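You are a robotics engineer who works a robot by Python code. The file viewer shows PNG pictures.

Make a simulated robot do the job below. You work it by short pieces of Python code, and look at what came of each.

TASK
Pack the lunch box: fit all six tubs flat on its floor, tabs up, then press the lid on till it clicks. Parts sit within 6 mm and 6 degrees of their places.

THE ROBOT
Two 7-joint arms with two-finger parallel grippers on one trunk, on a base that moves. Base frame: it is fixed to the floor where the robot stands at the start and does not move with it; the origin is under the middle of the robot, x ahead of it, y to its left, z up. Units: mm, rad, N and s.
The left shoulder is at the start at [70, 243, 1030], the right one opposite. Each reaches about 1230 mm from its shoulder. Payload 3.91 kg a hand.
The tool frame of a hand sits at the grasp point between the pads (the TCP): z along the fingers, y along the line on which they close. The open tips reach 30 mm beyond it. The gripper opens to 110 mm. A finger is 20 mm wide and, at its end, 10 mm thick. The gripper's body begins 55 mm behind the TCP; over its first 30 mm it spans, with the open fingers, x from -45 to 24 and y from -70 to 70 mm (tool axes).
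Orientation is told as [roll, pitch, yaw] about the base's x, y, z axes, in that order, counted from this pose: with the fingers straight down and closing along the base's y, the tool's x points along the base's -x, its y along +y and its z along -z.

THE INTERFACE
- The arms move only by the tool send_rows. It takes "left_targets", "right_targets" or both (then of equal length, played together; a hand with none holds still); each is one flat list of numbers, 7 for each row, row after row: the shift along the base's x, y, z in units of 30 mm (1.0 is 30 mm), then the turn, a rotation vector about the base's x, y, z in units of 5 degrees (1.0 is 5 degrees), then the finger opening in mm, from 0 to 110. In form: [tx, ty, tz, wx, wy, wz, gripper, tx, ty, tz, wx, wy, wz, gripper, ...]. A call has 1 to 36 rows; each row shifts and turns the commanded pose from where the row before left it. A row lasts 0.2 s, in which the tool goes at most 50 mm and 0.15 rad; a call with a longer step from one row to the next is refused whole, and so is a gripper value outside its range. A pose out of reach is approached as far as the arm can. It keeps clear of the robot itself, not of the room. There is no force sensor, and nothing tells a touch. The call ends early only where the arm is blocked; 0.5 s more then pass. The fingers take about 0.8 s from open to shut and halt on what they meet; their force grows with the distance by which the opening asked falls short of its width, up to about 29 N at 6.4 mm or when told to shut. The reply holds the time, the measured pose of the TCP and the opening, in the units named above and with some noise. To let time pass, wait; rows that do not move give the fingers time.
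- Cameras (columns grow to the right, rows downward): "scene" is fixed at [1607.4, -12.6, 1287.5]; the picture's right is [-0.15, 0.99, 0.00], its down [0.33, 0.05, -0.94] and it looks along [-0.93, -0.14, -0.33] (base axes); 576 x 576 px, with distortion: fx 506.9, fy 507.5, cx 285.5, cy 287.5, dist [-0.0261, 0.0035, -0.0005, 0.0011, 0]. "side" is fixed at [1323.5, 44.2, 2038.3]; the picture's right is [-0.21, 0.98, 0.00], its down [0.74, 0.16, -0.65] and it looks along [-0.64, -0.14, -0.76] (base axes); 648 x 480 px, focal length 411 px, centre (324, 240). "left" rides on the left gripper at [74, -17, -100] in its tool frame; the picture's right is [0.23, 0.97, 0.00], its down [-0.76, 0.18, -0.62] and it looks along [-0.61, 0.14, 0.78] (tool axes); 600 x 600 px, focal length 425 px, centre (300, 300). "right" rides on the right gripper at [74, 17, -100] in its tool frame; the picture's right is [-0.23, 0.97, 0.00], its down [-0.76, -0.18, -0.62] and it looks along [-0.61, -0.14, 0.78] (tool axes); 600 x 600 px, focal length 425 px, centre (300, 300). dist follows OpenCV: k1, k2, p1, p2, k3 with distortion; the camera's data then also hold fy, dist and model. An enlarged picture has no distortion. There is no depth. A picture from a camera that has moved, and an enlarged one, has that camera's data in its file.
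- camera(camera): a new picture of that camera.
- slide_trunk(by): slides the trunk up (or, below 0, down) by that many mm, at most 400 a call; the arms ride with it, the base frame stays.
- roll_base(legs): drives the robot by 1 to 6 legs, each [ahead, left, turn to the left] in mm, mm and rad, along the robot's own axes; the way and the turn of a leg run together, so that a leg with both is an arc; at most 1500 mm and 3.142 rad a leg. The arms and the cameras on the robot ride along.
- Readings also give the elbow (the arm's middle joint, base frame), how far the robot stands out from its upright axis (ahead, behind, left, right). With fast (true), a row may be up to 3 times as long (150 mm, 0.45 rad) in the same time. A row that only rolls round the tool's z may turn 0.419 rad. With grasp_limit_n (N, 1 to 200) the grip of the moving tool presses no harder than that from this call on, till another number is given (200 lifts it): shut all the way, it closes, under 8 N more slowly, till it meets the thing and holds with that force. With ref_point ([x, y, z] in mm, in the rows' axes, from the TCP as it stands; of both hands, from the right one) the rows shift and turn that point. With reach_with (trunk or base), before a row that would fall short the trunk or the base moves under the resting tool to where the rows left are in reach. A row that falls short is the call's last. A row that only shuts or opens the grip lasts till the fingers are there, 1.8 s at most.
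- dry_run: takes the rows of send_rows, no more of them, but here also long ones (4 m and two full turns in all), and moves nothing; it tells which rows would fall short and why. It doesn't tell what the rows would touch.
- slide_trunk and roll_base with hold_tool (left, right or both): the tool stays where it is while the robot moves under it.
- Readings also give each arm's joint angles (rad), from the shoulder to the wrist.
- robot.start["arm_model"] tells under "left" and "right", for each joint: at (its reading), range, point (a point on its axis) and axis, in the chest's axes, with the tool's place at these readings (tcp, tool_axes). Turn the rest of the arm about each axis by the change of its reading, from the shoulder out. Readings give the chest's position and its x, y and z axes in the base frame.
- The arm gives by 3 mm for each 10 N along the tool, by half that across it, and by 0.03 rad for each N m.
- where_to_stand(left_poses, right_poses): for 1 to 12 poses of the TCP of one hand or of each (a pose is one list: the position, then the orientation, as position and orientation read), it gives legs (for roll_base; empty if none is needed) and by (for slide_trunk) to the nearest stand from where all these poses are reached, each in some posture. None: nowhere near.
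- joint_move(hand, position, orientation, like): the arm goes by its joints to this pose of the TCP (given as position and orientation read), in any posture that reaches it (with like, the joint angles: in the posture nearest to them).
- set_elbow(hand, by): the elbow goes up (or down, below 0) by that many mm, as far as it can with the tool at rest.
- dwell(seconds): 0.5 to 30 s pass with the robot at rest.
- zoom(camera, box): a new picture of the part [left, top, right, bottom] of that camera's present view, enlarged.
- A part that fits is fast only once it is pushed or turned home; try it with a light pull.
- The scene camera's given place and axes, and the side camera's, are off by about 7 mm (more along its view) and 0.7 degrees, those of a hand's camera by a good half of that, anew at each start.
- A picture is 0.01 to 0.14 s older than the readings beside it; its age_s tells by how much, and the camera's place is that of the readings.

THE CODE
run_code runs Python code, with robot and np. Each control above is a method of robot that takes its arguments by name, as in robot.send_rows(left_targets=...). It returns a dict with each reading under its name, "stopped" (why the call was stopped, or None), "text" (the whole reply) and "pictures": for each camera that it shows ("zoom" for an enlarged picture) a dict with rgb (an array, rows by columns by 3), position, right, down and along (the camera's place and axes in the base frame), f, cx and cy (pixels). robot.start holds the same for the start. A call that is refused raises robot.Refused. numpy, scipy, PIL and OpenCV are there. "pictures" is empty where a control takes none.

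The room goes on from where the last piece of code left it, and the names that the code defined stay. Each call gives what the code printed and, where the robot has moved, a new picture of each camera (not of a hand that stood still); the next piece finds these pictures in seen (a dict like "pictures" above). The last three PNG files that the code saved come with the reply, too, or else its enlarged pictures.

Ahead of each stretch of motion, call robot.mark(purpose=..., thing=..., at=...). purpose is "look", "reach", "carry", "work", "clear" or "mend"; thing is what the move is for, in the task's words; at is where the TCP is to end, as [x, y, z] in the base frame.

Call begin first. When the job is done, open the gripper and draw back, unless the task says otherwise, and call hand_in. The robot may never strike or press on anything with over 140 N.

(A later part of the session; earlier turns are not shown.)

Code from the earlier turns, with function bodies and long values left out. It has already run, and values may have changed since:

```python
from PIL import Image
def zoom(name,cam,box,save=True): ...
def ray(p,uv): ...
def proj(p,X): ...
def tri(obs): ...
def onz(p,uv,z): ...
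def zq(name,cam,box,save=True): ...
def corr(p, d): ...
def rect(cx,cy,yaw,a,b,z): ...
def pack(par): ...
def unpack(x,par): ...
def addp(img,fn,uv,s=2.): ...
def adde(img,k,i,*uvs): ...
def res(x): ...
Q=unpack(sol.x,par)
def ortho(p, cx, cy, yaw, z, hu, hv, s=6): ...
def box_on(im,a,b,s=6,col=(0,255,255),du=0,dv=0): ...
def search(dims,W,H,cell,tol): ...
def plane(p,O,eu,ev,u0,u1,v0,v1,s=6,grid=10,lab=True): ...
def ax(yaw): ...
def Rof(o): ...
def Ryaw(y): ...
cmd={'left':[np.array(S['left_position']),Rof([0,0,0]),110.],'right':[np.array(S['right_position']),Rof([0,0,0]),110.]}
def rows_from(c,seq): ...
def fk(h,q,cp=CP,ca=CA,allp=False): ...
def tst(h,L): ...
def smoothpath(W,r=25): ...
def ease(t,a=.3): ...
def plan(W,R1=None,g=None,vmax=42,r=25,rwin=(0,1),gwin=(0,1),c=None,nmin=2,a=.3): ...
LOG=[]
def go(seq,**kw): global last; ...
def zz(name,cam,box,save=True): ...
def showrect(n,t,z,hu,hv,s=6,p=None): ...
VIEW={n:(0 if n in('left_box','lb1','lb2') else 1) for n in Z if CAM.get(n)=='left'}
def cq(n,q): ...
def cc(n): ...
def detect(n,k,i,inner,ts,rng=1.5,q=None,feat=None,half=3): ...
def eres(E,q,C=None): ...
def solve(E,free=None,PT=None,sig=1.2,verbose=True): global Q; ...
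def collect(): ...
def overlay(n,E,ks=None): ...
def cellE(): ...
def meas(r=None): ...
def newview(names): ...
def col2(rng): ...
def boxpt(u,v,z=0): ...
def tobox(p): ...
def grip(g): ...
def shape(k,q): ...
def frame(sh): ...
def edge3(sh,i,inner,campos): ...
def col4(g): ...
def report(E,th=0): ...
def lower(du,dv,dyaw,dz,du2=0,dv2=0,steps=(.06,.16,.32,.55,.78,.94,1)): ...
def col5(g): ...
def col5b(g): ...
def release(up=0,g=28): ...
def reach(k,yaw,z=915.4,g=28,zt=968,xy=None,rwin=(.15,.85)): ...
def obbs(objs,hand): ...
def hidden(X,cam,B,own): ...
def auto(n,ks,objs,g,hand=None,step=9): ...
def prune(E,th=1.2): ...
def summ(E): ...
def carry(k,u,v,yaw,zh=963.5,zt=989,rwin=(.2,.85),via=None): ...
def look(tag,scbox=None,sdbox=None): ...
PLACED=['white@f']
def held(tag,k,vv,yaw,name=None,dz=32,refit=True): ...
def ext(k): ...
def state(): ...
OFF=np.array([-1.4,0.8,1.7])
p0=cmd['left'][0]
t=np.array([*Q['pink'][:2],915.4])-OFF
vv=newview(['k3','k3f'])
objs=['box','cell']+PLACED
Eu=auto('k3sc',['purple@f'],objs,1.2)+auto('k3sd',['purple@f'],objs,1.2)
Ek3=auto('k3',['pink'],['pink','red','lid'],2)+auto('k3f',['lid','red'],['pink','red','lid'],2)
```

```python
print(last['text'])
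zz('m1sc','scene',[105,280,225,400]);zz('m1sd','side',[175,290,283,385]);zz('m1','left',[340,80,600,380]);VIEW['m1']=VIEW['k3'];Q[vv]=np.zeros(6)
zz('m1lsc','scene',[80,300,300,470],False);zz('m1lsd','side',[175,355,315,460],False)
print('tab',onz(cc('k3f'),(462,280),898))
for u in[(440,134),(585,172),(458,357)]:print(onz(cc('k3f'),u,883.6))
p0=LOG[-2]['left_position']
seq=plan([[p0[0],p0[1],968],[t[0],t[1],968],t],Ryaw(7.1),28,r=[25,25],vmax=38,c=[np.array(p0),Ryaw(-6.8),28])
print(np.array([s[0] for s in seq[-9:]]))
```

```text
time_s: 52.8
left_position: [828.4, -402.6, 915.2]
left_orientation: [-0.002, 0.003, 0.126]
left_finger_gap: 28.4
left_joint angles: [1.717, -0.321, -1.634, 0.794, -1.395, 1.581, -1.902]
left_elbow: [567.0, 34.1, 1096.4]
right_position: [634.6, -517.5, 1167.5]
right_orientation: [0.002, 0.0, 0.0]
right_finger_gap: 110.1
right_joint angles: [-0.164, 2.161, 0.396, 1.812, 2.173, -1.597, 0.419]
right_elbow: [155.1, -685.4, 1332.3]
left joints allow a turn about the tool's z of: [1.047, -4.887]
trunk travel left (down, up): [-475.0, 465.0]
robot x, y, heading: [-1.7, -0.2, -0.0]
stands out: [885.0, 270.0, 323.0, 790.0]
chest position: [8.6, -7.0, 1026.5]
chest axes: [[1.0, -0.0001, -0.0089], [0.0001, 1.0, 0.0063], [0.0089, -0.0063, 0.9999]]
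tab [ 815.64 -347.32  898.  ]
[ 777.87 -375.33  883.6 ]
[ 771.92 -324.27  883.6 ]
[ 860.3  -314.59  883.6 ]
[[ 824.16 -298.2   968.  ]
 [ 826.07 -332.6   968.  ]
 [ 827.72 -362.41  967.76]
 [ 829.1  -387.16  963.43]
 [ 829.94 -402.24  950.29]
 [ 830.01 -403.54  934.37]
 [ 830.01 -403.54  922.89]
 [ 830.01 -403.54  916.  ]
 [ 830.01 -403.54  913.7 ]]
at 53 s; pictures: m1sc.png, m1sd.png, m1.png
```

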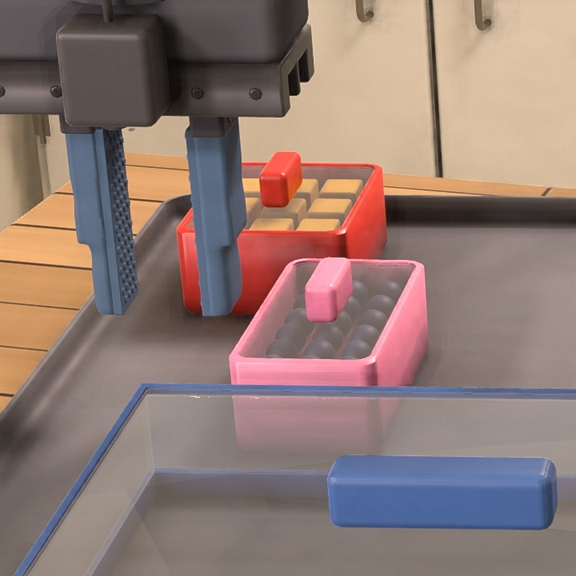

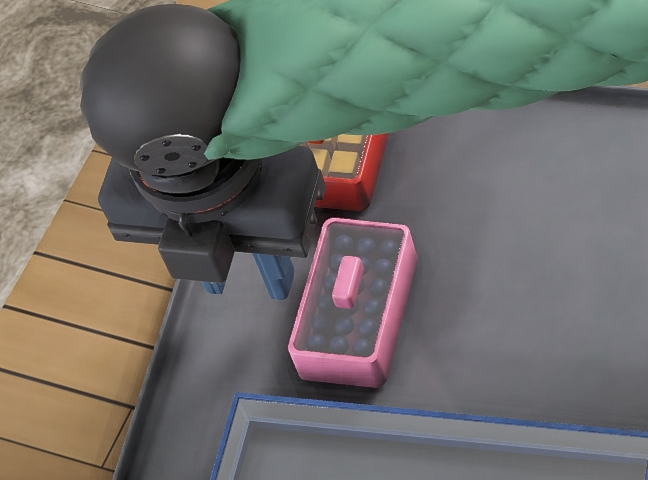

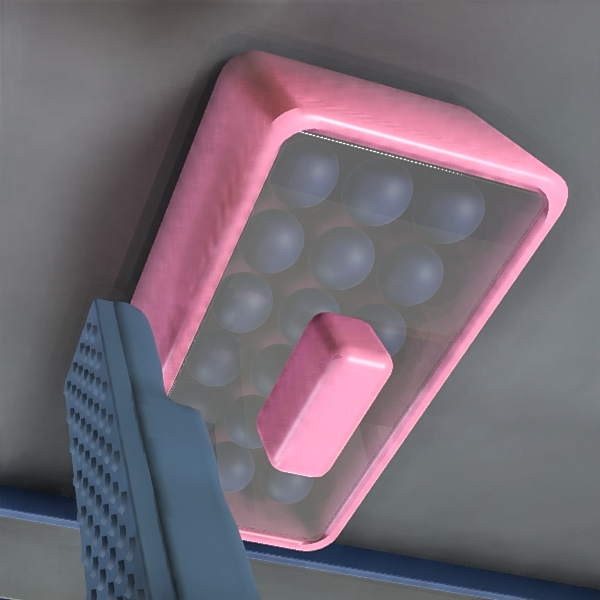

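```python
Q['pink@m']=np.array([819,-345.5,6.5,883.6,0,0]);objs=['pink@m','red','lid']
for g in(3.5,2,1):
    Em=auto('m1',['pink@m'],objs,g)+auto('m1sc',['pink@m'],objs,g)+auto('m1sd',['pink@m'],objs,g)+auto('k3f',['red'],objs,g)
    solve(Em,free=['pink@m',vv],PT=[],sig=.6,verbose=g==1)
summ(Em)
summ(auto('m1sc',['red'],objs,2)+auto('m1lsc',['lid'],objs,2)+auto('m1lsd',['lid'],objs,2))
objs=['box','cell']+PLACED
summ(auto('k3sc',['box']+PLACED,objs,1.5))
Image.fromarray(np.hstack([overlay('m1',Em)[:576],overlay('m1sc',Em)])).save('a.png')
```

```text
pink@m [ 819.01 -342.94    6.31  883.63    0.16   -0.01]
v15 [-0.    0.01  0.03  0.32  0.61 -0.44]
edge rms px 0.14835755656660107
m1 pink@m 0i n5 -0.0; m1 pink@m 1o n9 -0.0; m1 pink@m 3i n5 0.1; m1sc pink@m 0o n2 -0.1; m1sc pink@m 1i n9 0.2; m1sc pink@m 2i n5 -0.0; m1sc pink@m 3o n9 -0.0; m1sd pink@m 0o n4 0.1; m1sd pink@m 1i n9 -0.2; m1sd pink@m 2i n5 -0.1; m1sd pink@m 3o n6 -0.0; k3f red 1o n1 -0.4; k3f red 2o n4 0.0
m1sc red 0o n3 0.3; m1sc red 1i n7 0.4; m1sc red 2i n3 0.1; m1lsc lid 0o n26 0.0; m1lsc lid 1i n18 -0.0; m1lsc lid 2i n26 -0.0; m1lsc lid 3o n18 0.0; m1lsd lid 0o n26 -0.3; m1lsd lid 1i n18 -0.0; m1lsd lid 2i n26 0.1; m1lsd lid 3o n18 -0.0
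k3sc box 2i n25 -2.5; k3sc box 3i n11 -1.4; k3sc white@f 0o n6 0.2; k3sc white@f 1o n6 -0.1; k3sc white@f 2i n10 0.0; k3sc white@f 3o n6 0.0; k3sc green@f 0o n9 0.2; k3sc green@f 1o n3 -0.1; k3sc green@f 2i n13 0.0; k3sc green@f 3i n3 0.0; k3sc yellow@f 0o n8 -0.0; k3sc yellow@f 1o n3 -0.0; k3sc yellow@f 2i n12 -0.4; k3sc yellow@f 3i n3 -0.2; k3sc purple@f 0o n12 0.1; k3sc purple@f 1i n5 -0.1; k3sc purple@f 2i n12 0.3; k3sc purple@f 3o n5 -0.3
at 53 s; pictures: a.png
```

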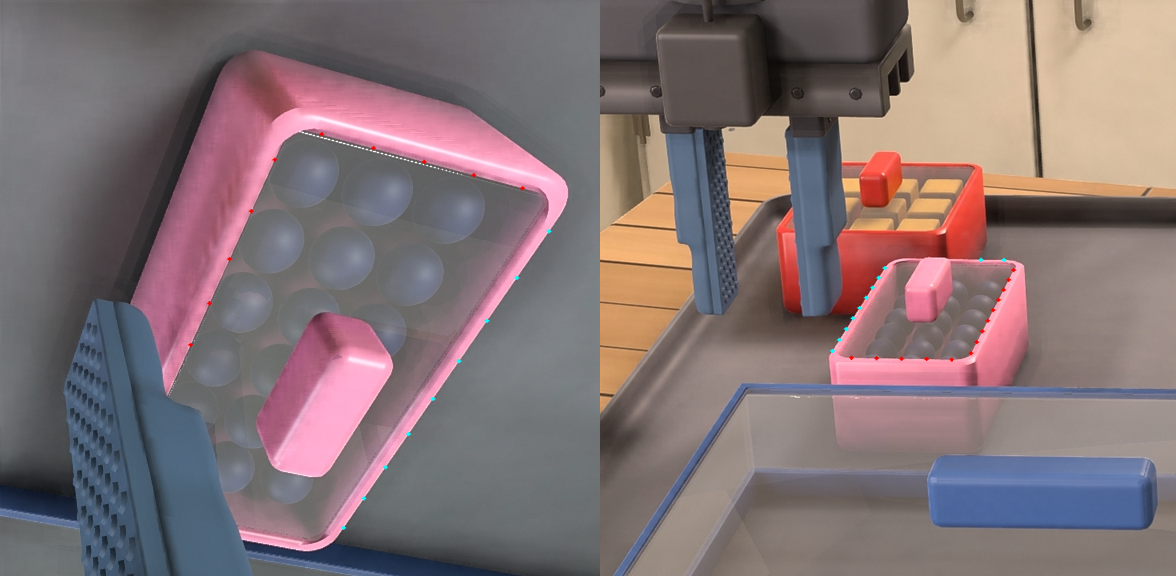

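```python
OFF=np.array([-1.6,1.3,1.5])
tg=np.array([819.0,-343.4,915.4]);t=tg-OFF;p0=cmd['left'][0]
robot.mark(purpose='mend',thing='pink tub',at=[float(x) for x in tg])
r=go(plan([[p0[0],p0[1],950],[t[0],t[1],950],t],Ryaw(6.3),28,r=[14,14],vmax=20))
zz('k4','left',[130,0,500,370]);vv=newview(['k4']);zz('k4sc','scene',[125,280,225,380])
Ek4=auto('k4',['pink@m'],['pink@m'],2);solve(Ek4,free=[vv],PT=[],sig=.6);summ(Ek4)
```

```text
rows 9 stopped None t 55.0 pos [ 820.  -343.4  916.2] err [-0.6  1.3  2.3] roterr deg [-0.14  0.21  0.4 ] gap 28.4 q [1.724, -0.175, -1.628, 1.018, -1.4, 1.569, -1.836] elbow [592.4, 112.3, 1107.3] chest [9.2, -5.9, 1027.3]
view 16 mount seen [  73.99  -17.13 -101.97]
v16 [ 0.01 -0.01 -0.   -0.32 -0.26  0.57]
edge rms px 0.07445017347182346
k4 pink@m 0i n5 -0.0; k4 pink@m 1o n3 0.1; k4 pink@m 2o n3 0.1; k4 pink@m 3o n3 0.0
at 55 s; pictures: scene, left, side, k4.png, k4sc.png
```

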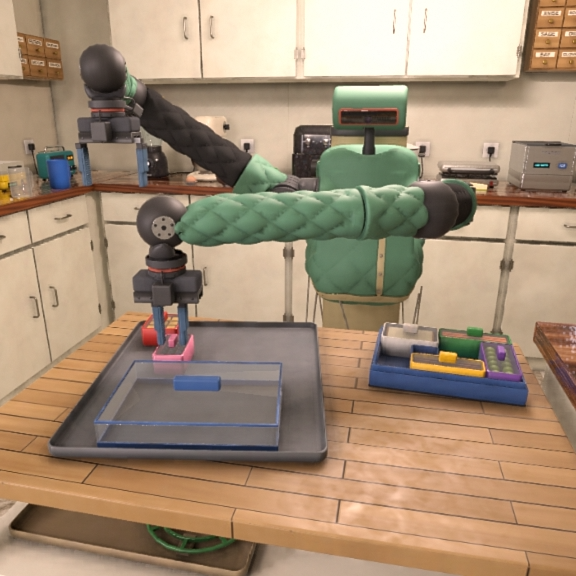

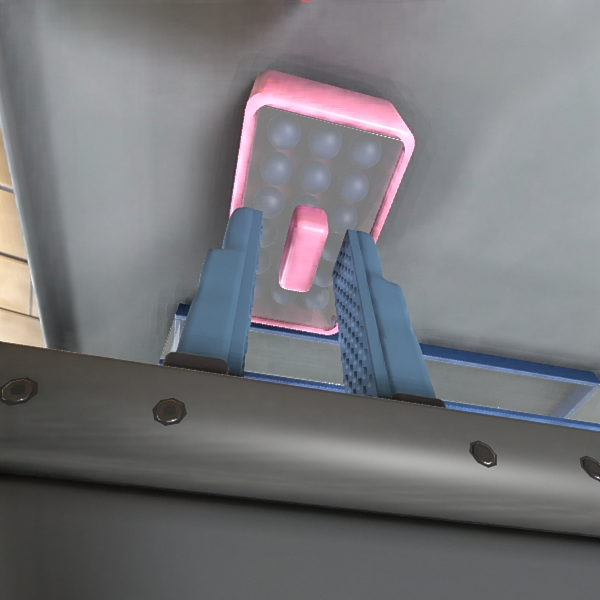

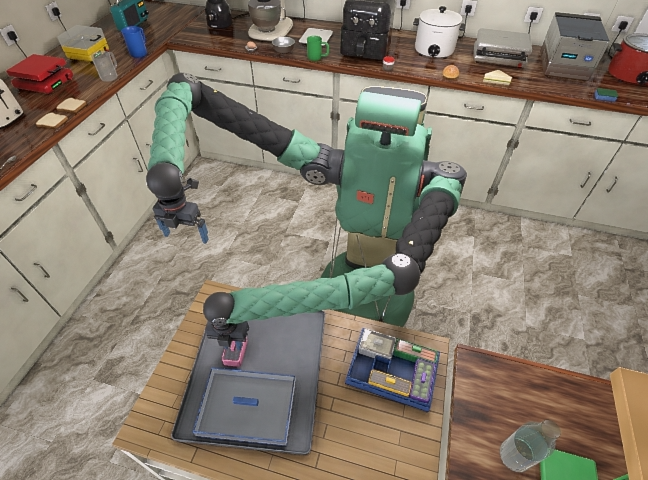

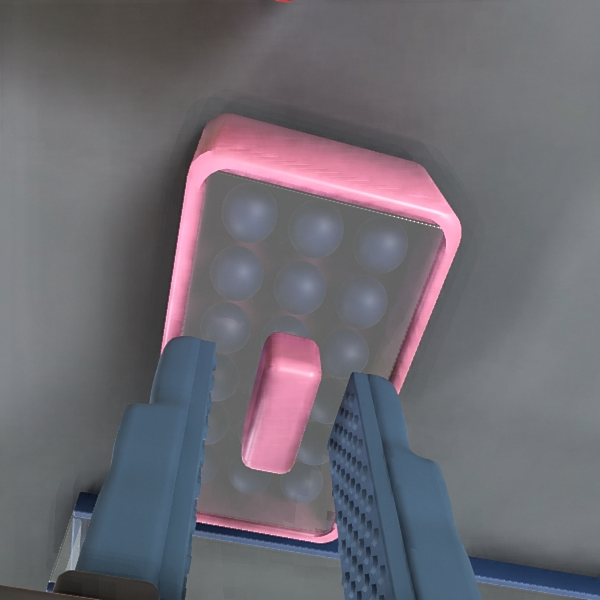

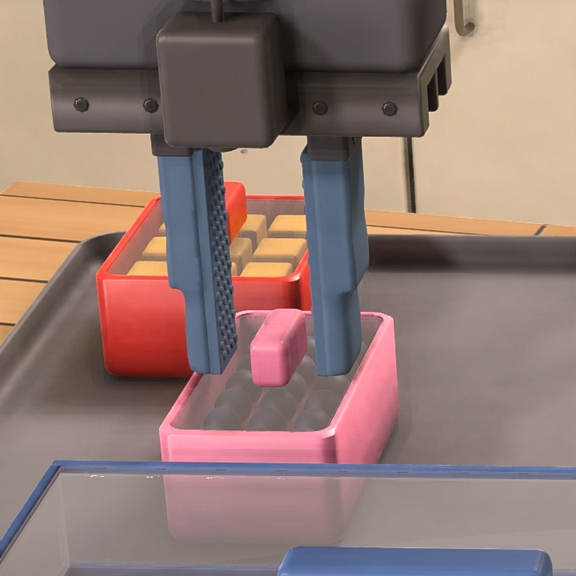

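```python
grip(0)
OFFB=np.array([-1.0,1.2,2.5])
r=carry('pink',36.8,-88.7,Q['box'][2]-.1,zh=964.5,zt=986)
```

```text
rows 1 stopped None t 55.7 pos [ 820.1 -343.6  916.4] err [-0.5  1.1  2.5] roterr deg [-0.15  0.33 -0.05] gap 11.5 q [1.724, -0.176, -1.628, 1.016, -1.4, 1.573, -1.847] elbow [592.4, 112.3, 1107.3] chest [9.2, -6.0, 1027.3]
rows 19 stopped None t 59.8 pos [789.6  46.7 964.5] err [-2.3   0.17  2.5 ] roterr deg [0.01 0.11 0.07] gap 11.2 q [1.77, 0.543, -1.592, 1.689, -1.396, 1.627, -2.112] elbow [543.9, 493.0, 1124.8] chest [7.7, -2.3, 1029.1]
at 60 s; pictures: scene, left, side
```

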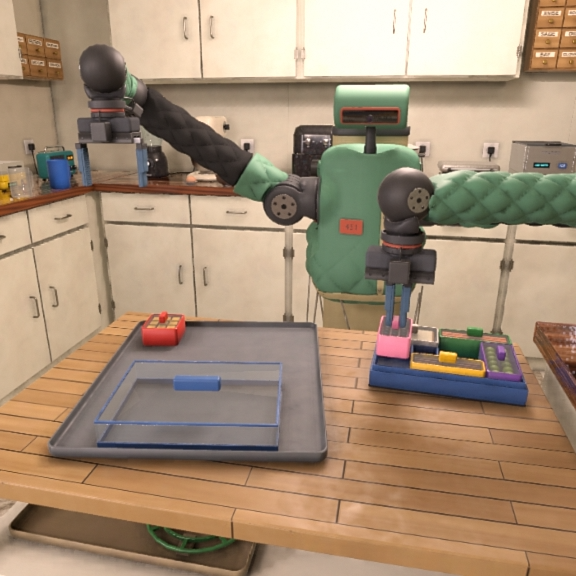

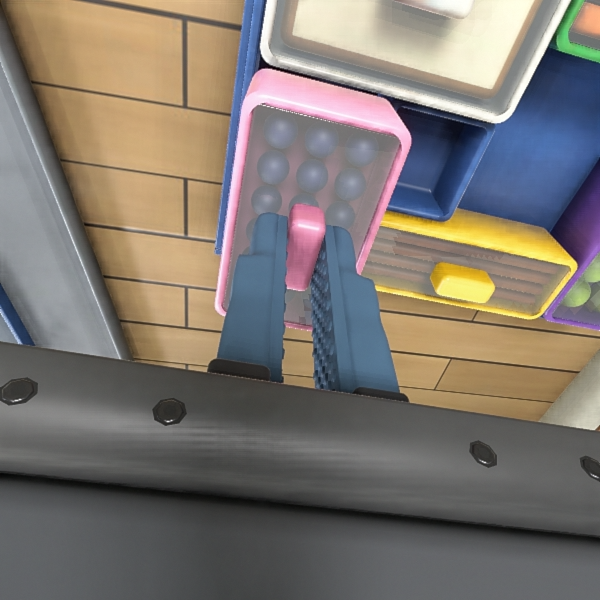

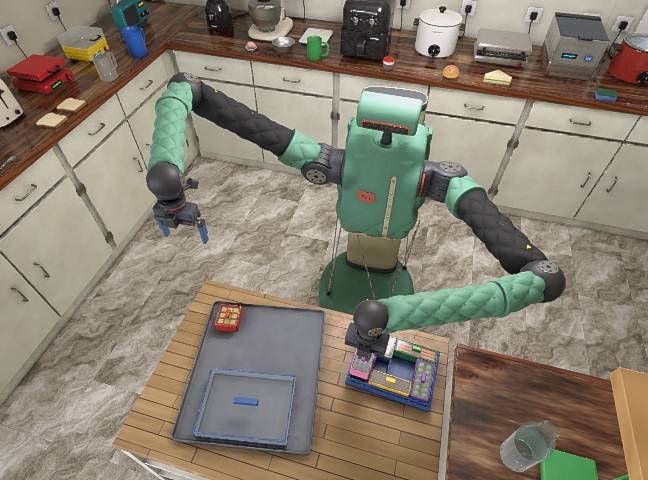

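```python
vv=look('k5',[362,295,474,407])
E13=held('k5','pink',vv,Q['box'][2],dz=32.6);state();print(ext('pink@k5'))
```

```text
view 17 mount seen [  73.44  -15.78 -101.15]
pink@k5 [788.61  47.99  -6.78 931.73  -0.35   0.1 ]
v17 [ 0.02 -0.02 -0.07  0.21  0.1  -0.38]
edge rms px 0.3902208516186657
k5 pink@k5 0i n5 -0.3; k5 pink@k5 1o n5 0.0; k5 pink@k5 3o n5 0.2; k5sc pink@k5 1i n9 -0.3; k5sc pink@k5 2i n5 -0.1; k5sc pink@k5 3o n9 0.4; k5sd pink@k5 1i n6 -0.7; k5sd pink@k5 2i n5 -0.5; k5sd pink@k5 3o n3 0.2; k5f cell 0i n3 0.8; k5f cell 1o n4 0.2; k5f white@f 1o n3 0.0; k5f white@f 2o n4 0.1; k5f white@f 3o n1 0.0; k5f green@f 2o n1 -0.1; k5f green@f 3i n1 0.4; k5f yellow@f 0i n11 -0.2; k5f yellow@f 1o n3 0.1; k5f yellow@f 2o n9 0.1; k5f purple@f 1o n3 0.0; k5f purple@f 2i n4 0.4; k5 cell 0i n3 0.9; k5 cell 1o n4 -0.2; k5 white@f 2o n4 0.1; k5 white@f 3o n1 -0.1; k5 yellow@f 0i n7 -0.4; k5 yellow@f 2o n7 -0.1
dropped 3
top uv [ 34.49 -88.72] bottom uv [ 34.43 -88.95] tcp uv [ 35.63 -89.88] z top 931.7262130783985 yaw rel box 0.06940372324894728
inner half 82.1211972946067 116.27894689400985 cell [ -9.67 -59.76  39.79 -12.  ]
white@f [ -81.   -115.27  -10.07  -12.58] z 889.7 yaw -0.15
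green@f [-81.3  -11.79 -38.74 114.69] z 889.4 yaw -0.02
yellow@f [ 40.78 -59.17  81.78  59.45] z 889.6 yaw -0.21
purple@f [-38.1   59.68  80.45 114.53] z 889.6 yaw -89.88
[ -10.77 -116.06   79.76  -61.38]
at 60 s; pictures: k5sc.png, k5sd.png, a.png
```

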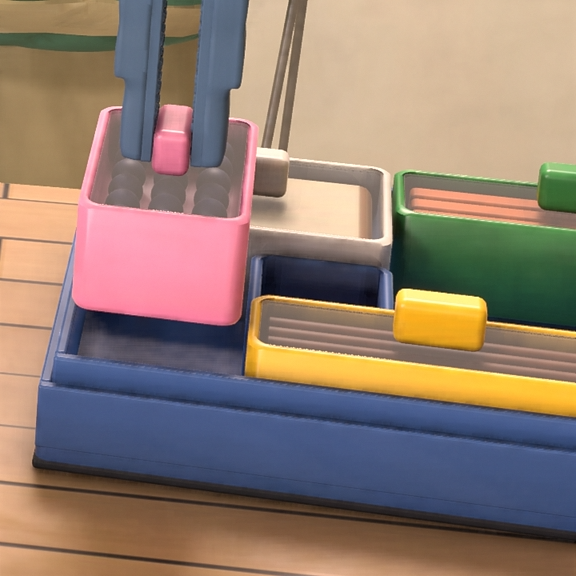

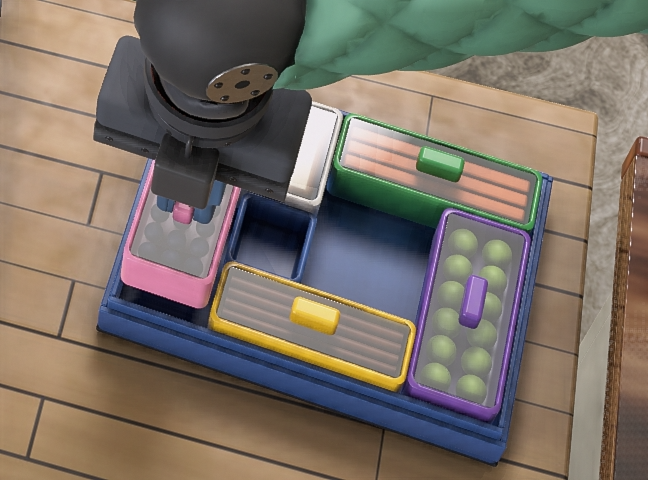

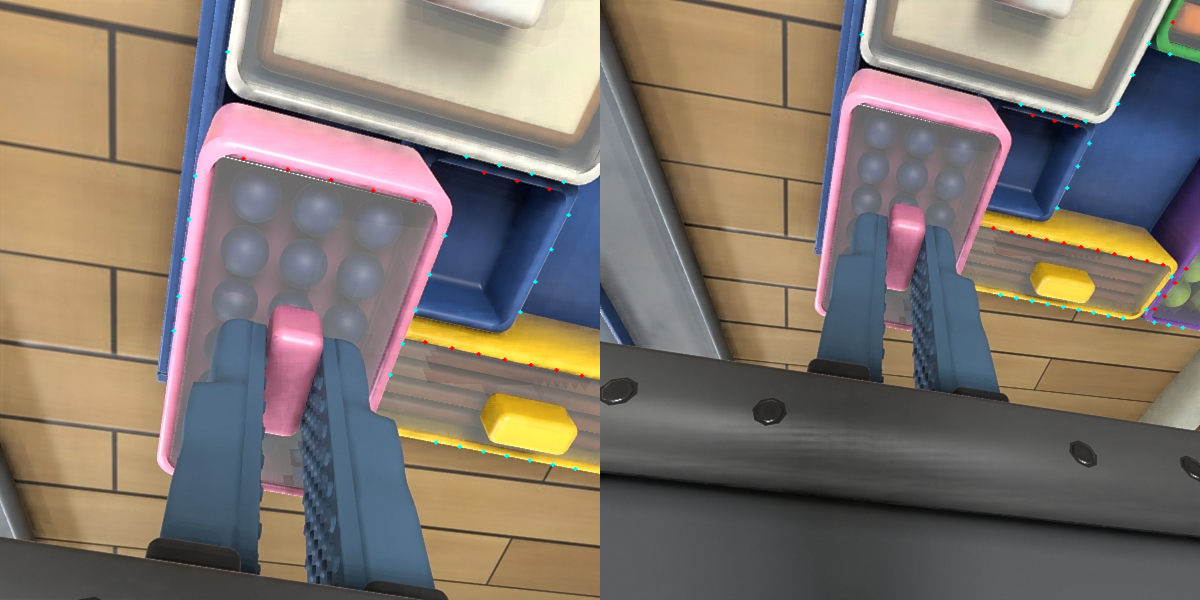

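```python
r=lower(1.55,.85,-.05,42.5,0,0,steps=(.02,.09,.24,.48,.74,.93,1))
vv=look('k6',[362,295,474,407])
E14=held('k6','pink',vv,Q['box'][2],name='pink@f',dz=32.6);print(ext('pink@f'))
```

```text
rows 7 stopped None t 61.5 pos [791.7  48.7 922.8] err [-1.84  1.51  3.3 ] roterr deg [0.09 0.28 0.12] gap 11.2 q [1.738, 0.546, -1.625, 1.696, -1.426, 1.585, -2.112] elbow [545.7, 490.6, 1108.5] chest [8.3, -2.3, 1027.9]
view 18 mount seen [  74.02  -16.72 -100.25]
pink@f [791.13  49.15  -6.78 889.67  -0.04   0.16]
v18 [-0.01  0.01 -0.06 -0.13  1.41 -0.06]
edge rms px 0.39724909648812384
k6 pink@f 0i n5 -0.1; k6 pink@f 1o n5 0.1; k6 pink@f 3o n6 0.0; k6sc pink@f 1o n9 -0.2; k6sc pink@f 2i n5 0.1; k6sc pink@f 3o n9 0.1; k6sd pink@f 1i n6 -1.0; k6sd pink@f 2i n5 -0.4; k6sd pink@f 3o n3 0.1; k6f cell 0i n4 0.9; k6f cell 1o n4 -0.0; k6f white@f 1o n1 -0.2; k6f white@f 2o n10 -0.1; k6f white@f 3o n1 0.2; k6f yellow@f 0i n9 -0.2; k6f yellow@f 1o n1 0.7; k6f yellow@f 2o n4 0.1; k6 cell 0i n3 0.9; k6 cell 1o n2 0.1; k6 white@f 2o n8 -0.2; k6 white@f 3o n1 0.3; k6 yellow@f 0i n5 -0.2; k6 yellow@f 2o n2 -0.2
dropped 7
top uv [ 36.86 -87.27] bottom uv [ 36.75 -87.3 ] tcp uv [ 37.47 -87.64] z top 889.6671368648401 yaw rel box 0.06195368273888846
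[  -8.41 -114.6    82.12  -59.94]
at 61 s; pictures: scene, left, side, k6sc.png, k6sd.png, a.png
```

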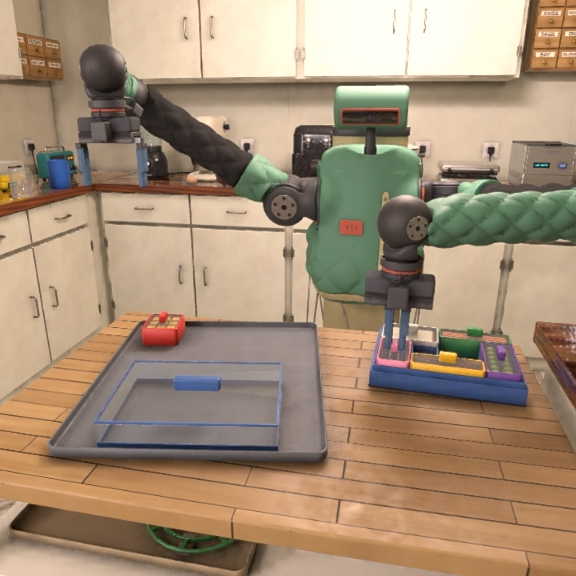

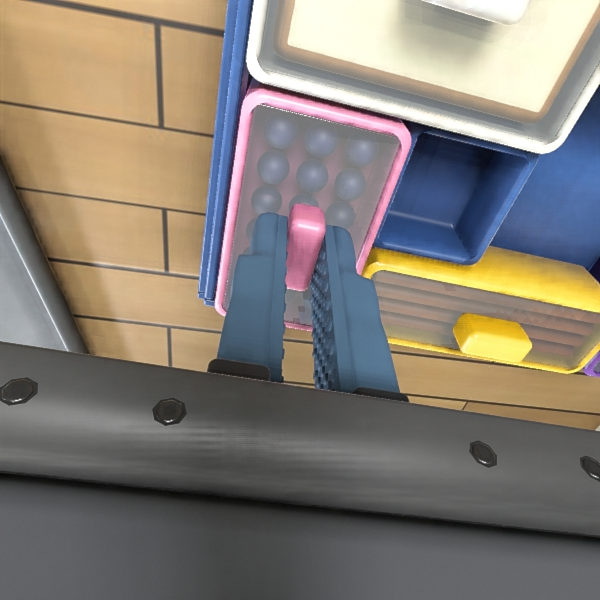

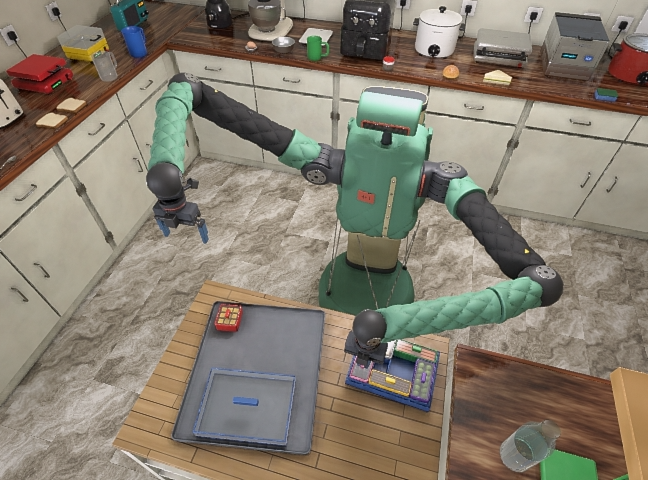

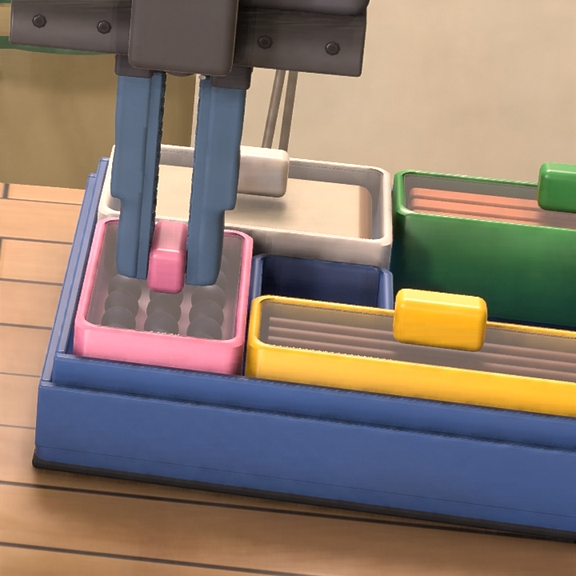

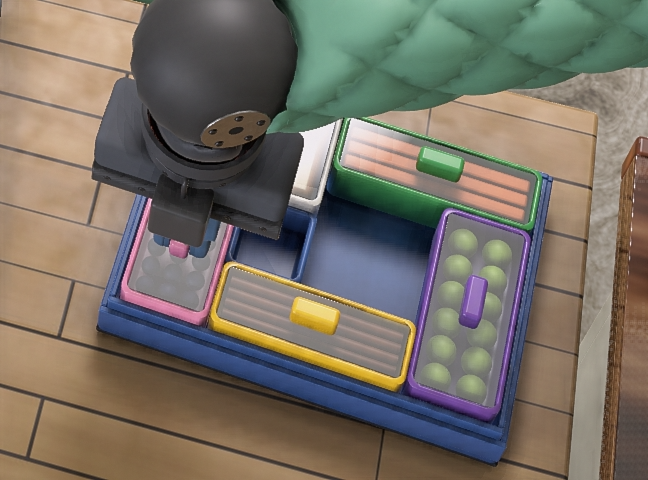

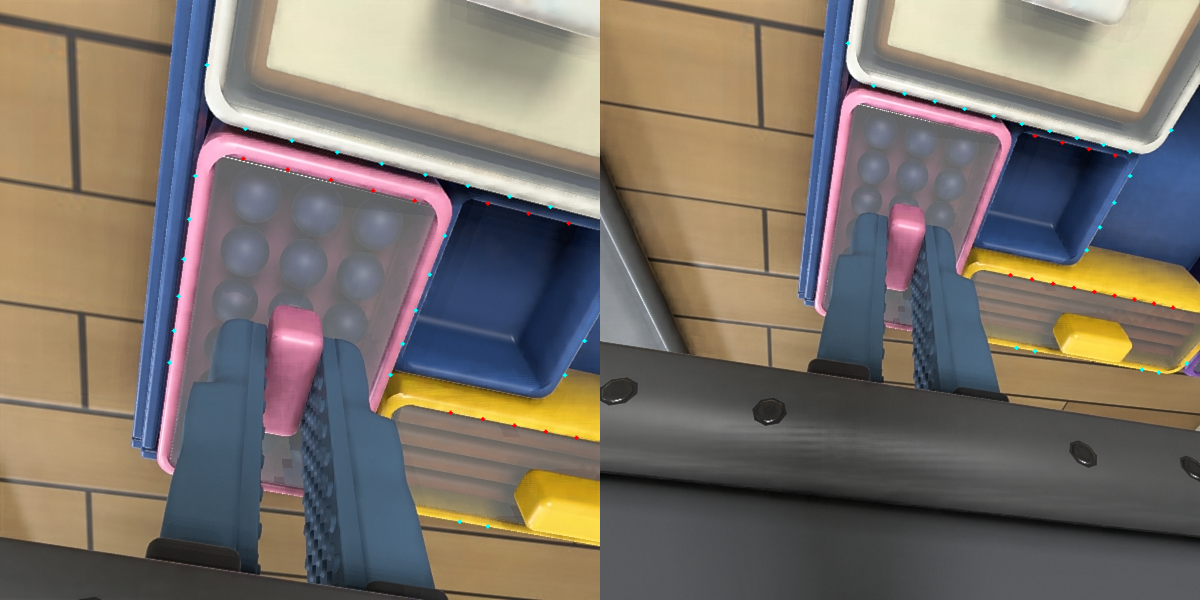

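```python
PLACED.append('pink@f')
robot.mark(purpose='clear',thing='pink tub',at=[float(x) for x in meas()[0]+[0,0,45]])
release(0)
OFF=np.array([-1.2,1.3,2.0])
tg=np.array([Q['red'][0],Q['red'][1]-.6,915.4]);t=tg-OFF;p0=cmd['left'][0]
seq=plan([[p0[0],p0[1],968],[t[0],t[1],940]],Ryaw(7.05),28,r=25,vmax=38,rwin=(.15,.85))
print(robot.dry_run(left_targets=rows_from(cmd['left'],seq))['text'])
robot.mark(purpose='reach',thing='red tub',at=[float(x) for x in tg])
r=go(seq)
zz('r3','left',[130,0,500,370]);vv=newview(['r3']);zz('r3sc','scene',[60,120,260,360])
Er=auto('r3',['red'],['red'],2);solve(Er,free=[vv],PT=[],sig=.6);summ(Er)
zz('r3b','scene',[366,285,532,420],False);zz('r3c','side',[335,315,450,415],False)
objs=['box','cell']+PLACED
Eu=auto('r3b',PLACED,objs,1.2)+auto('r3c',PLACED,objs,1.2);summ(Eu);solve(Eu,free=['pink@f'],PT=[],sig=.6);state()
```

```text
rows 1 stopped None t 62.0 pos [792.2  48.9 921.3] err [-1.34  1.71  1.8 ] roterr deg [ 0.17 -0.02  0.23] gap 28.2 q [1.738, 0.546, -1.627, 1.698, -1.435, 1.581, -2.11] elbow [543.4, 490.1, 1103.3] chest [9.3, -1.2, 1026.6]
every row is in reach
rows 19 stopped None t 66.2 pos [ 718.5 -401.7  940.8] err [-0.32  1.42  0.8 ] roterr deg [0.27 0.15 0.05] gap 28.2 q [1.759, -0.22, -1.593, 1.166, -1.381, 1.581, -1.632] elbow [579.9, 85.7, 1129.1] chest [8.8, -5.6, 1029.6]
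view 19 mount seen [  73.78  -17.33 -102.34]
v19 [ 0.01  0.03 -0.    0.97 -0.55  0.95]
edge rms px 0.17152979727026701
r3 red 0i n6 0.0; r3 red 1o n3 0.2; r3 red 2o n2 -0.1; r3 red 3o n5 0.2
r3b white@f 0o n5 0.2; r3b white@f 1o n6 -0.2; r3b white@f 2i n7 -0.1; r3b white@f 3o n6 -0.1; r3b green@f 0o n9 0.3; r3b green@f 1o n3 -0.1; r3b green@f 2i n13 -0.1; r3b green@f 3i n3 -0.1; r3b yellow@f 0o n8 -0.0; r3b yellow@f 1o n3 -0.1; r3b yellow@f 2i n12 -0.2; r3b yellow@f 3i n3 -0.6; r3b purple@f 0o n12 0.1; r3b purple@f 1i n5 -0.1; r3b purple@f 2i n12 0.3; r3b purple@f 3o n5 -0.3; r3b pink@f 0o n2 -0.3; r3b pink@f 1o n9 -0.2; r3b pink@f 2i n5 0.2; r3b pink@f 3o n9 0.1; r3c white@f 0o n10 -0.0; r3c white@f 1o n6 -0.4; r3c white@f 2i n10 -0.4; r3c white@f 3o n6 -0.1; r3c green@f 0o n13 0.1; r3c green@f 1o n3 0.6; r3c green@f 2i n13 -0.1; r3c green@f 3i n3 -0.5; r3c yellow@f 0o n12 0.0; r3c yellow@f 1o n3 0.1; r3c yellow@f 2i n12 0.1; r3c yellow@f 3o n3 -0.3; r3c purple@f 0o n12 0.0; r3c purple@f 1i n5 -0.1; r3c purple@f 2i n12 -0.6; r3c purple@f 3o n5 0.3; r3c pink@f 0o n5 -0.2; r3c pink@f 1i n9 -0.9; r3c pink@f 2i n5 -0.2; r3c pink@f 3o n9 0.2
pink@f [791.27  49.15  -6.86 889.74  -0.11   0.02]
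edge rms px 0.31999376977170224
inner half 82.1211972946067 116.27894689400985 cell [ -9.67 -59.76  39.79 -12.  ]
white@f [ -81.   -115.27  -10.07  -12.58] z 889.7 yaw -0.15
green@f [-81.3  -11.79 -38.74 114.69] z 889.4 yaw -0.02
yellow@f [ 40.78 -59.17  81.78  59.45] z 889.6 yaw -0.21
purple@f [-38.1   59.68  80.45 114.53] z 889.6 yaw -89.88
pink@f [  -8.24 -114.55   82.23  -59.96] z 889.7 yaw -0.01
at 66 s; pictures: scene, left, side, r3.png, r3sc.png
```

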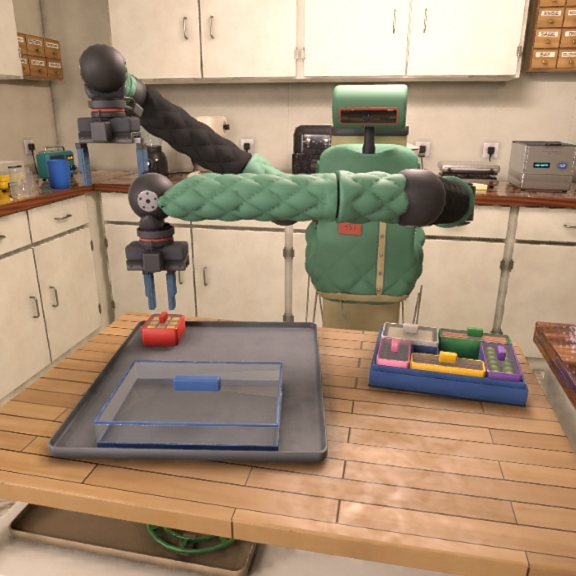

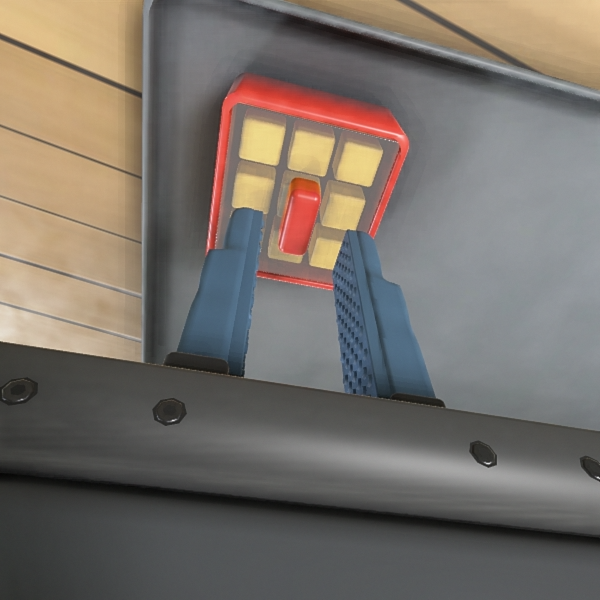

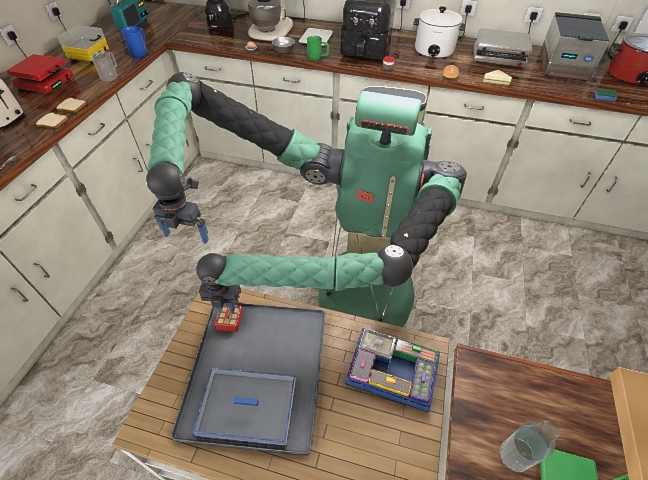

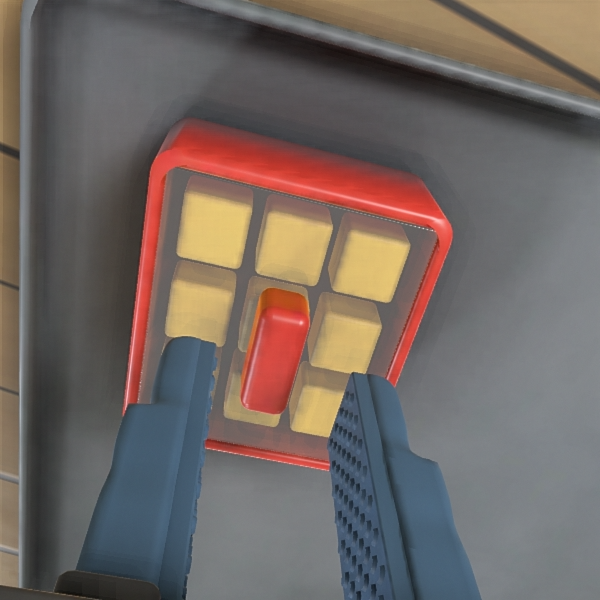

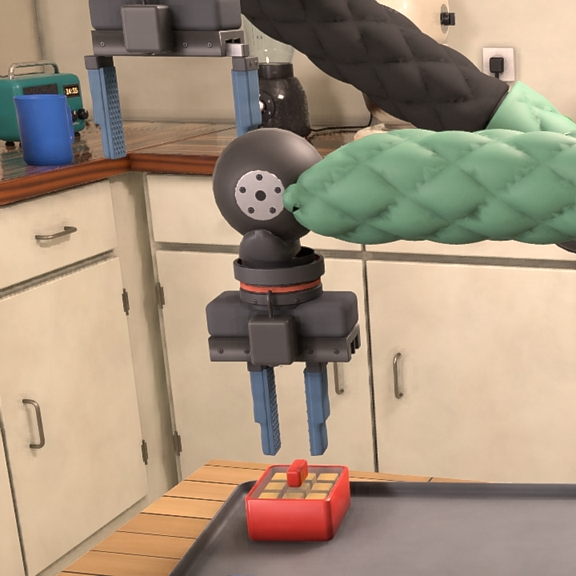

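```python
p0=cmd['left'][0]
go(plan([p0+[-.3,0,-25.6]],vmax=14))
r=grip(0)
assert 9<r['left_finger_gap']<14
OFFB=np.array([-1.6,0.8,2.5])
p0=cmd['left'][0];tg=boxpt(1.05,23.0,963.8);t=tg-OFFB
robot.mark(purpose='carry',thing='red tub',at=[float(x) for x in boxpt(1,23,921.5)])
mid=p0+(t-p0)*.55;mid[2]=988
r=go(plan([p0+[0,0,32],mid,[t[0],t[1],988],t],Ryaw(Q['box'][2]-.1),r=[18,40,16],vmax=36,rwin=(.2,.85)))
```

```text
rows 3 stopped None t 67.2 pos [ 717.3 -400.6  915.4] err [-1.22  2.52  1.  ] roterr deg [0.27 0.15 0.05] gap 28.2 q [1.735, -0.218, -1.613, 1.176, -1.398, 1.559, -1.627] elbow [583.9, 90.7, 1115.6] chest [8.8, -5.6, 1029.6]
rows 1 stopped None t 68.0 pos [ 716.7 -400.8  915.7] err [-1.82  2.32  1.3 ] roterr deg [-0.19  0.15  0.11] gap 11.5 q [1.731, -0.215, -1.611, 1.182, -1.4, 1.552, -1.625] elbow [583.3, 90.1, 1114.1] chest [8.8, -5.8, 1029.5]
rows 25 stopped None t 73.5 pos [769.2 165.9 963.1] err [-1.12  3.8   1.8 ] roterr deg [-0.04  0.12  0.18] gap 11.5 q [1.775, 0.745, -1.592, 1.798, -1.403, 1.646, -2.203] elbow [486.2, 578.5, 1114.4] chest [8.9, -2.5, 1028.2]
at 73 s; pictures: scene, left, side
```

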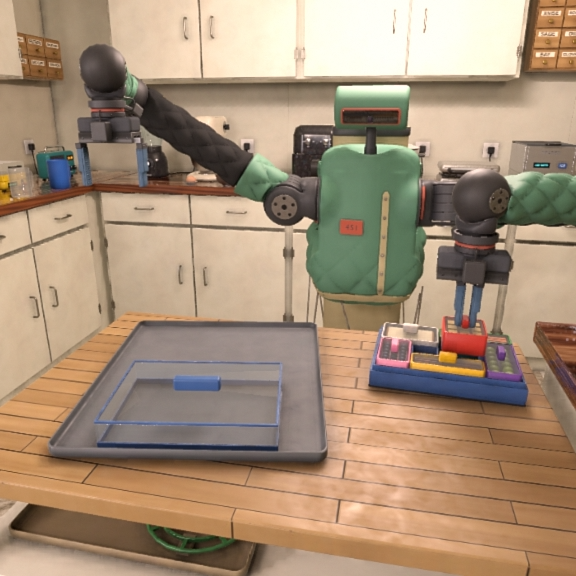

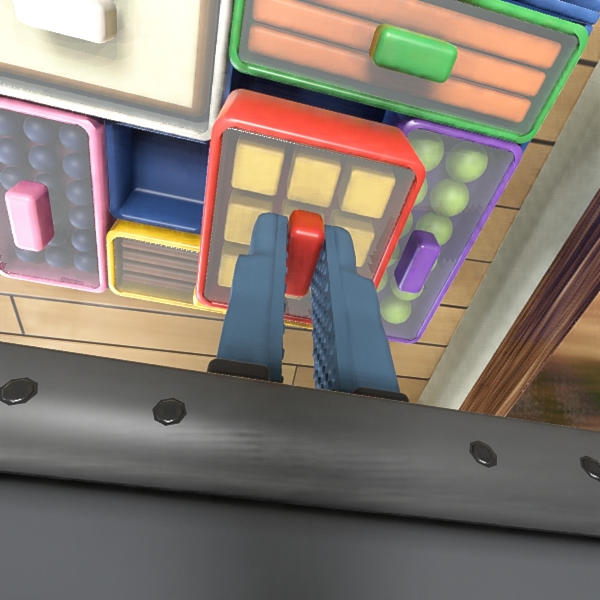

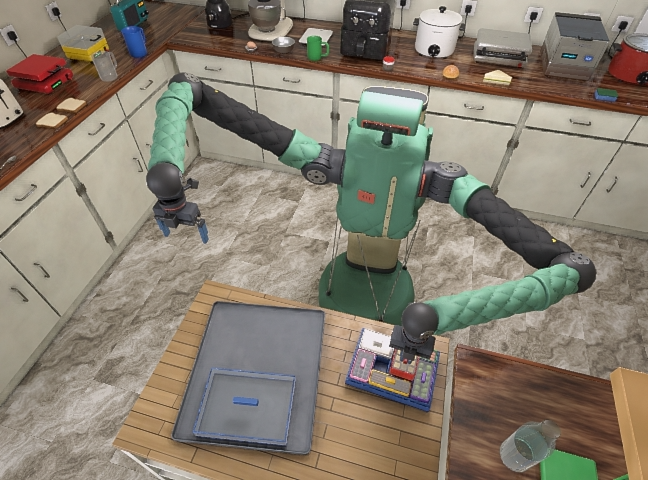

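```python
vv=look('r4',[405,290,517,402])
E15=held('r4','red',vv,Q['box'][2],dz=32);state();print(ext('red@r4'))
```

```text
view 20 mount seen [  73.35  -18.44 -100.34]
red@r4 [770.73 165.32  -6.79 932.52   0.02  -0.07]
v20 [-0.15 -0.02 -0.1   1.02  1.57 -0.33]
edge rms px 0.3972010792291653
r4 red@r4 0i n6 0.0; r4 red@r4 1o n3 0.1; r4 red@r4 3o n5 -0.1; r4sc red@r4 0o n1 0.2; r4sc red@r4 1o n7 -0.2; r4sc red@r4 2i n6 0.0; r4sc red@r4 3i n7 0.1; r4sd red@r4 1o n5 0.1; r4sd red@r4 2i n6 0.1; r4sd red@r4 3i n5 0.0; r4f white@f 1i n4 -0.0; r4f white@f 2o n8 -0.1; r4f green@f 0o n2 -1.5; r4f green@f 1o n3 0.4; r4f green@f 2o n7 0.3; r4f yellow@f 0i n4 0.0; r4f yellow@f 2o n4 0.0; r4f yellow@f 3o n1 -0.4; r4f purple@f 0o n12 0.1; r4f purple@f 3i n5 -0.8; r4f pink@f 0i n3 -0.1; r4f pink@f 1i n9 0.2; r4f pink@f 2o n5 -0.3; r4 white@f 1i n4 0.1; r4 white@f 2o n4 0.1; r4 green@f 2o n7 0.7; r4 yellow@f 0i n4 -0.1; r4 yellow@f 2o n4 -0.5; r4 purple@f 0o n10 0.1; r4 purple@f 3i n4 -1.2
dropped 2
top uv [ 2.75 25.64] bottom uv [ 2.8  25.66] tcp uv [ 1.17 26.04] z top 932.5219010119056 yaw rel box 0.05888940789976704
inner half 82.1211972946067 116.27894689400985 cell [ -9.67 -59.76  39.79 -12.  ]
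white@f [ -81.   -115.27  -10.07  -12.58] z 889.7 yaw -0.15
green@f [-81.3  -11.79 -38.74 114.69] z 889.4 yaw -0.02
yellow@f [ 40.78 -59.17  81.78  59.45] z 889.6 yaw -0.21
purple@f [-38.1   59.68  80.45 114.53] z 889.6 yaw -89.88
pink@f [  -8.24 -114.55   82.23  -59.96] z 889.7 yaw -0.01
[-35.51  -9.65  41.01  60.94]
at 73 s; pictures: r4sc.png, r4sd.png, a.png
```

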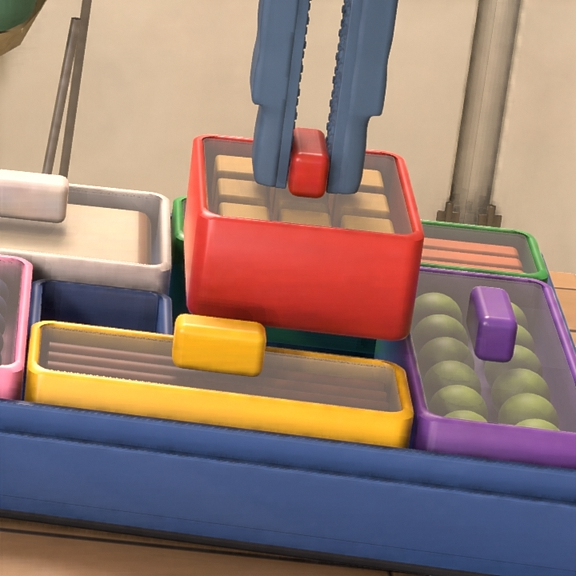

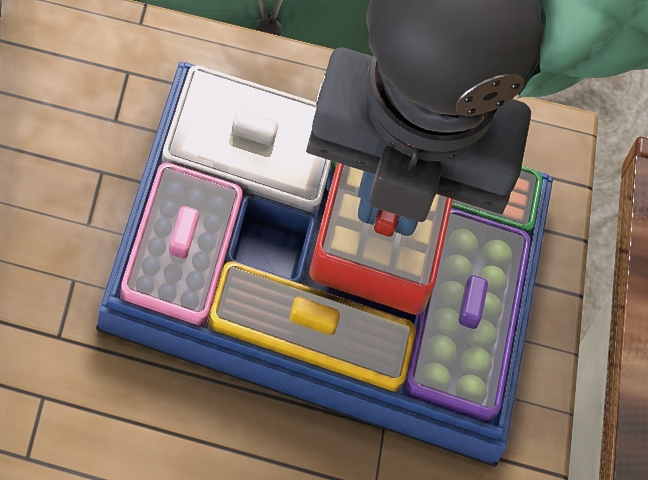

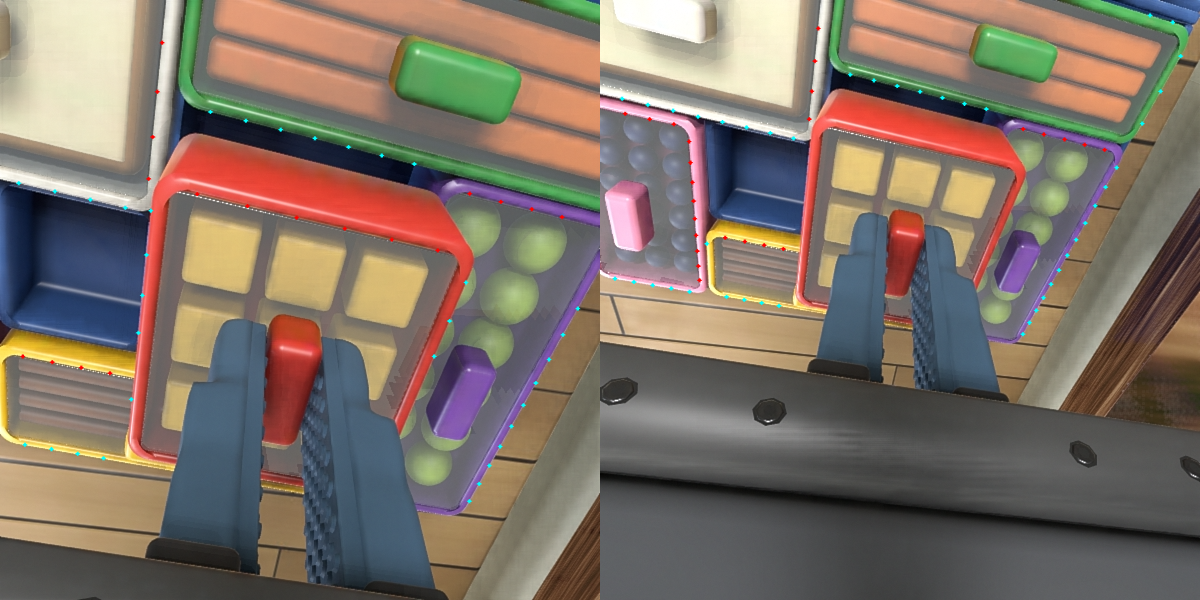

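```python
r=lower(-1.7,-1.85,-.03,3.2,0,0,steps=(.6,1))
vv=look('r5',[405,290,517,402])
E16=held('r5','red',vv,Q['box'][2],dz=31);print(ext('red@r5'))
```

```text
rows 2 stopped None t 74.3 pos [767.8 162.6 959.1] err [-0.61  2.14  1.  ] roterr deg [-0.04  0.12  0.21] gap 11.5 q [1.77, 0.745, -1.592, 1.803, -1.407, 1.642, -2.197] elbow [482.0, 578.7, 1113.2] chest [9.1, -2.5, 1028.2]
view 21 mount seen [  73.52  -17.05 -100.64]
red@r5 [769.2  163.35  -6.8  928.21   0.    -0.08]
v21 [-0.02 -0.06  0.03  0.93  1.01  0.33]
edge rms px 0.4589395306568245
r5 red@r5 0i n6 0.0; r5 red@r5 1o n4 -0.3; r5 red@r5 3o n6 0.1; r5sc red@r5 0o n2 0.3; r5sc red@r5 1o n7 -0.1; r5sc red@r5 2i n6 0.1; r5sc red@r5 3i n7 0.2; r5sd red@r5 1o n5 0.2; r5sd red@r5 2i n6 -0.1; r5sd red@r5 3i n5 0.1; r5f white@f 1i n2 -0.1; r5f white@f 2o n8 0.1; r5f green@f 0o n3 -1.8; r5f green@f 1o n2 0.4; r5f green@f 2o n7 -0.1; r5f yellow@f 0i n4 0.2; r5f yellow@f 2o n4 0.1; r5f yellow@f 3o n1 -0.1; r5f purple@f 0o n12 0.1; r5f purple@f 3i n5 -0.6; r5f pink@f 0i n3 0.0; r5f pink@f 1i n9 0.1; r5f pink@f 2o n5 -0.3; r5 white@f 1i n2 0.1; r5 white@f 2o n4 0.3; r5 green@f 2o n5 0.7; r5 yellow@f 0i n4 0.0; r5 yellow@f 2o n4 -0.3; r5 purple@f 0o n10 0.1; r5 purple@f 3i n4 -0.8
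dropped 6
top uv [ 1.47 23.51] bottom uv [ 1.53 23.51] tcp uv [ 0.17 22.6 ] z top 928.2072503822955 yaw rel box 0.04896785387895086
[-36.78 -11.78  39.73  58.8 ]
at 74 s; pictures: scene, left, side, r5sc.png, r5sd.png, a.png
```

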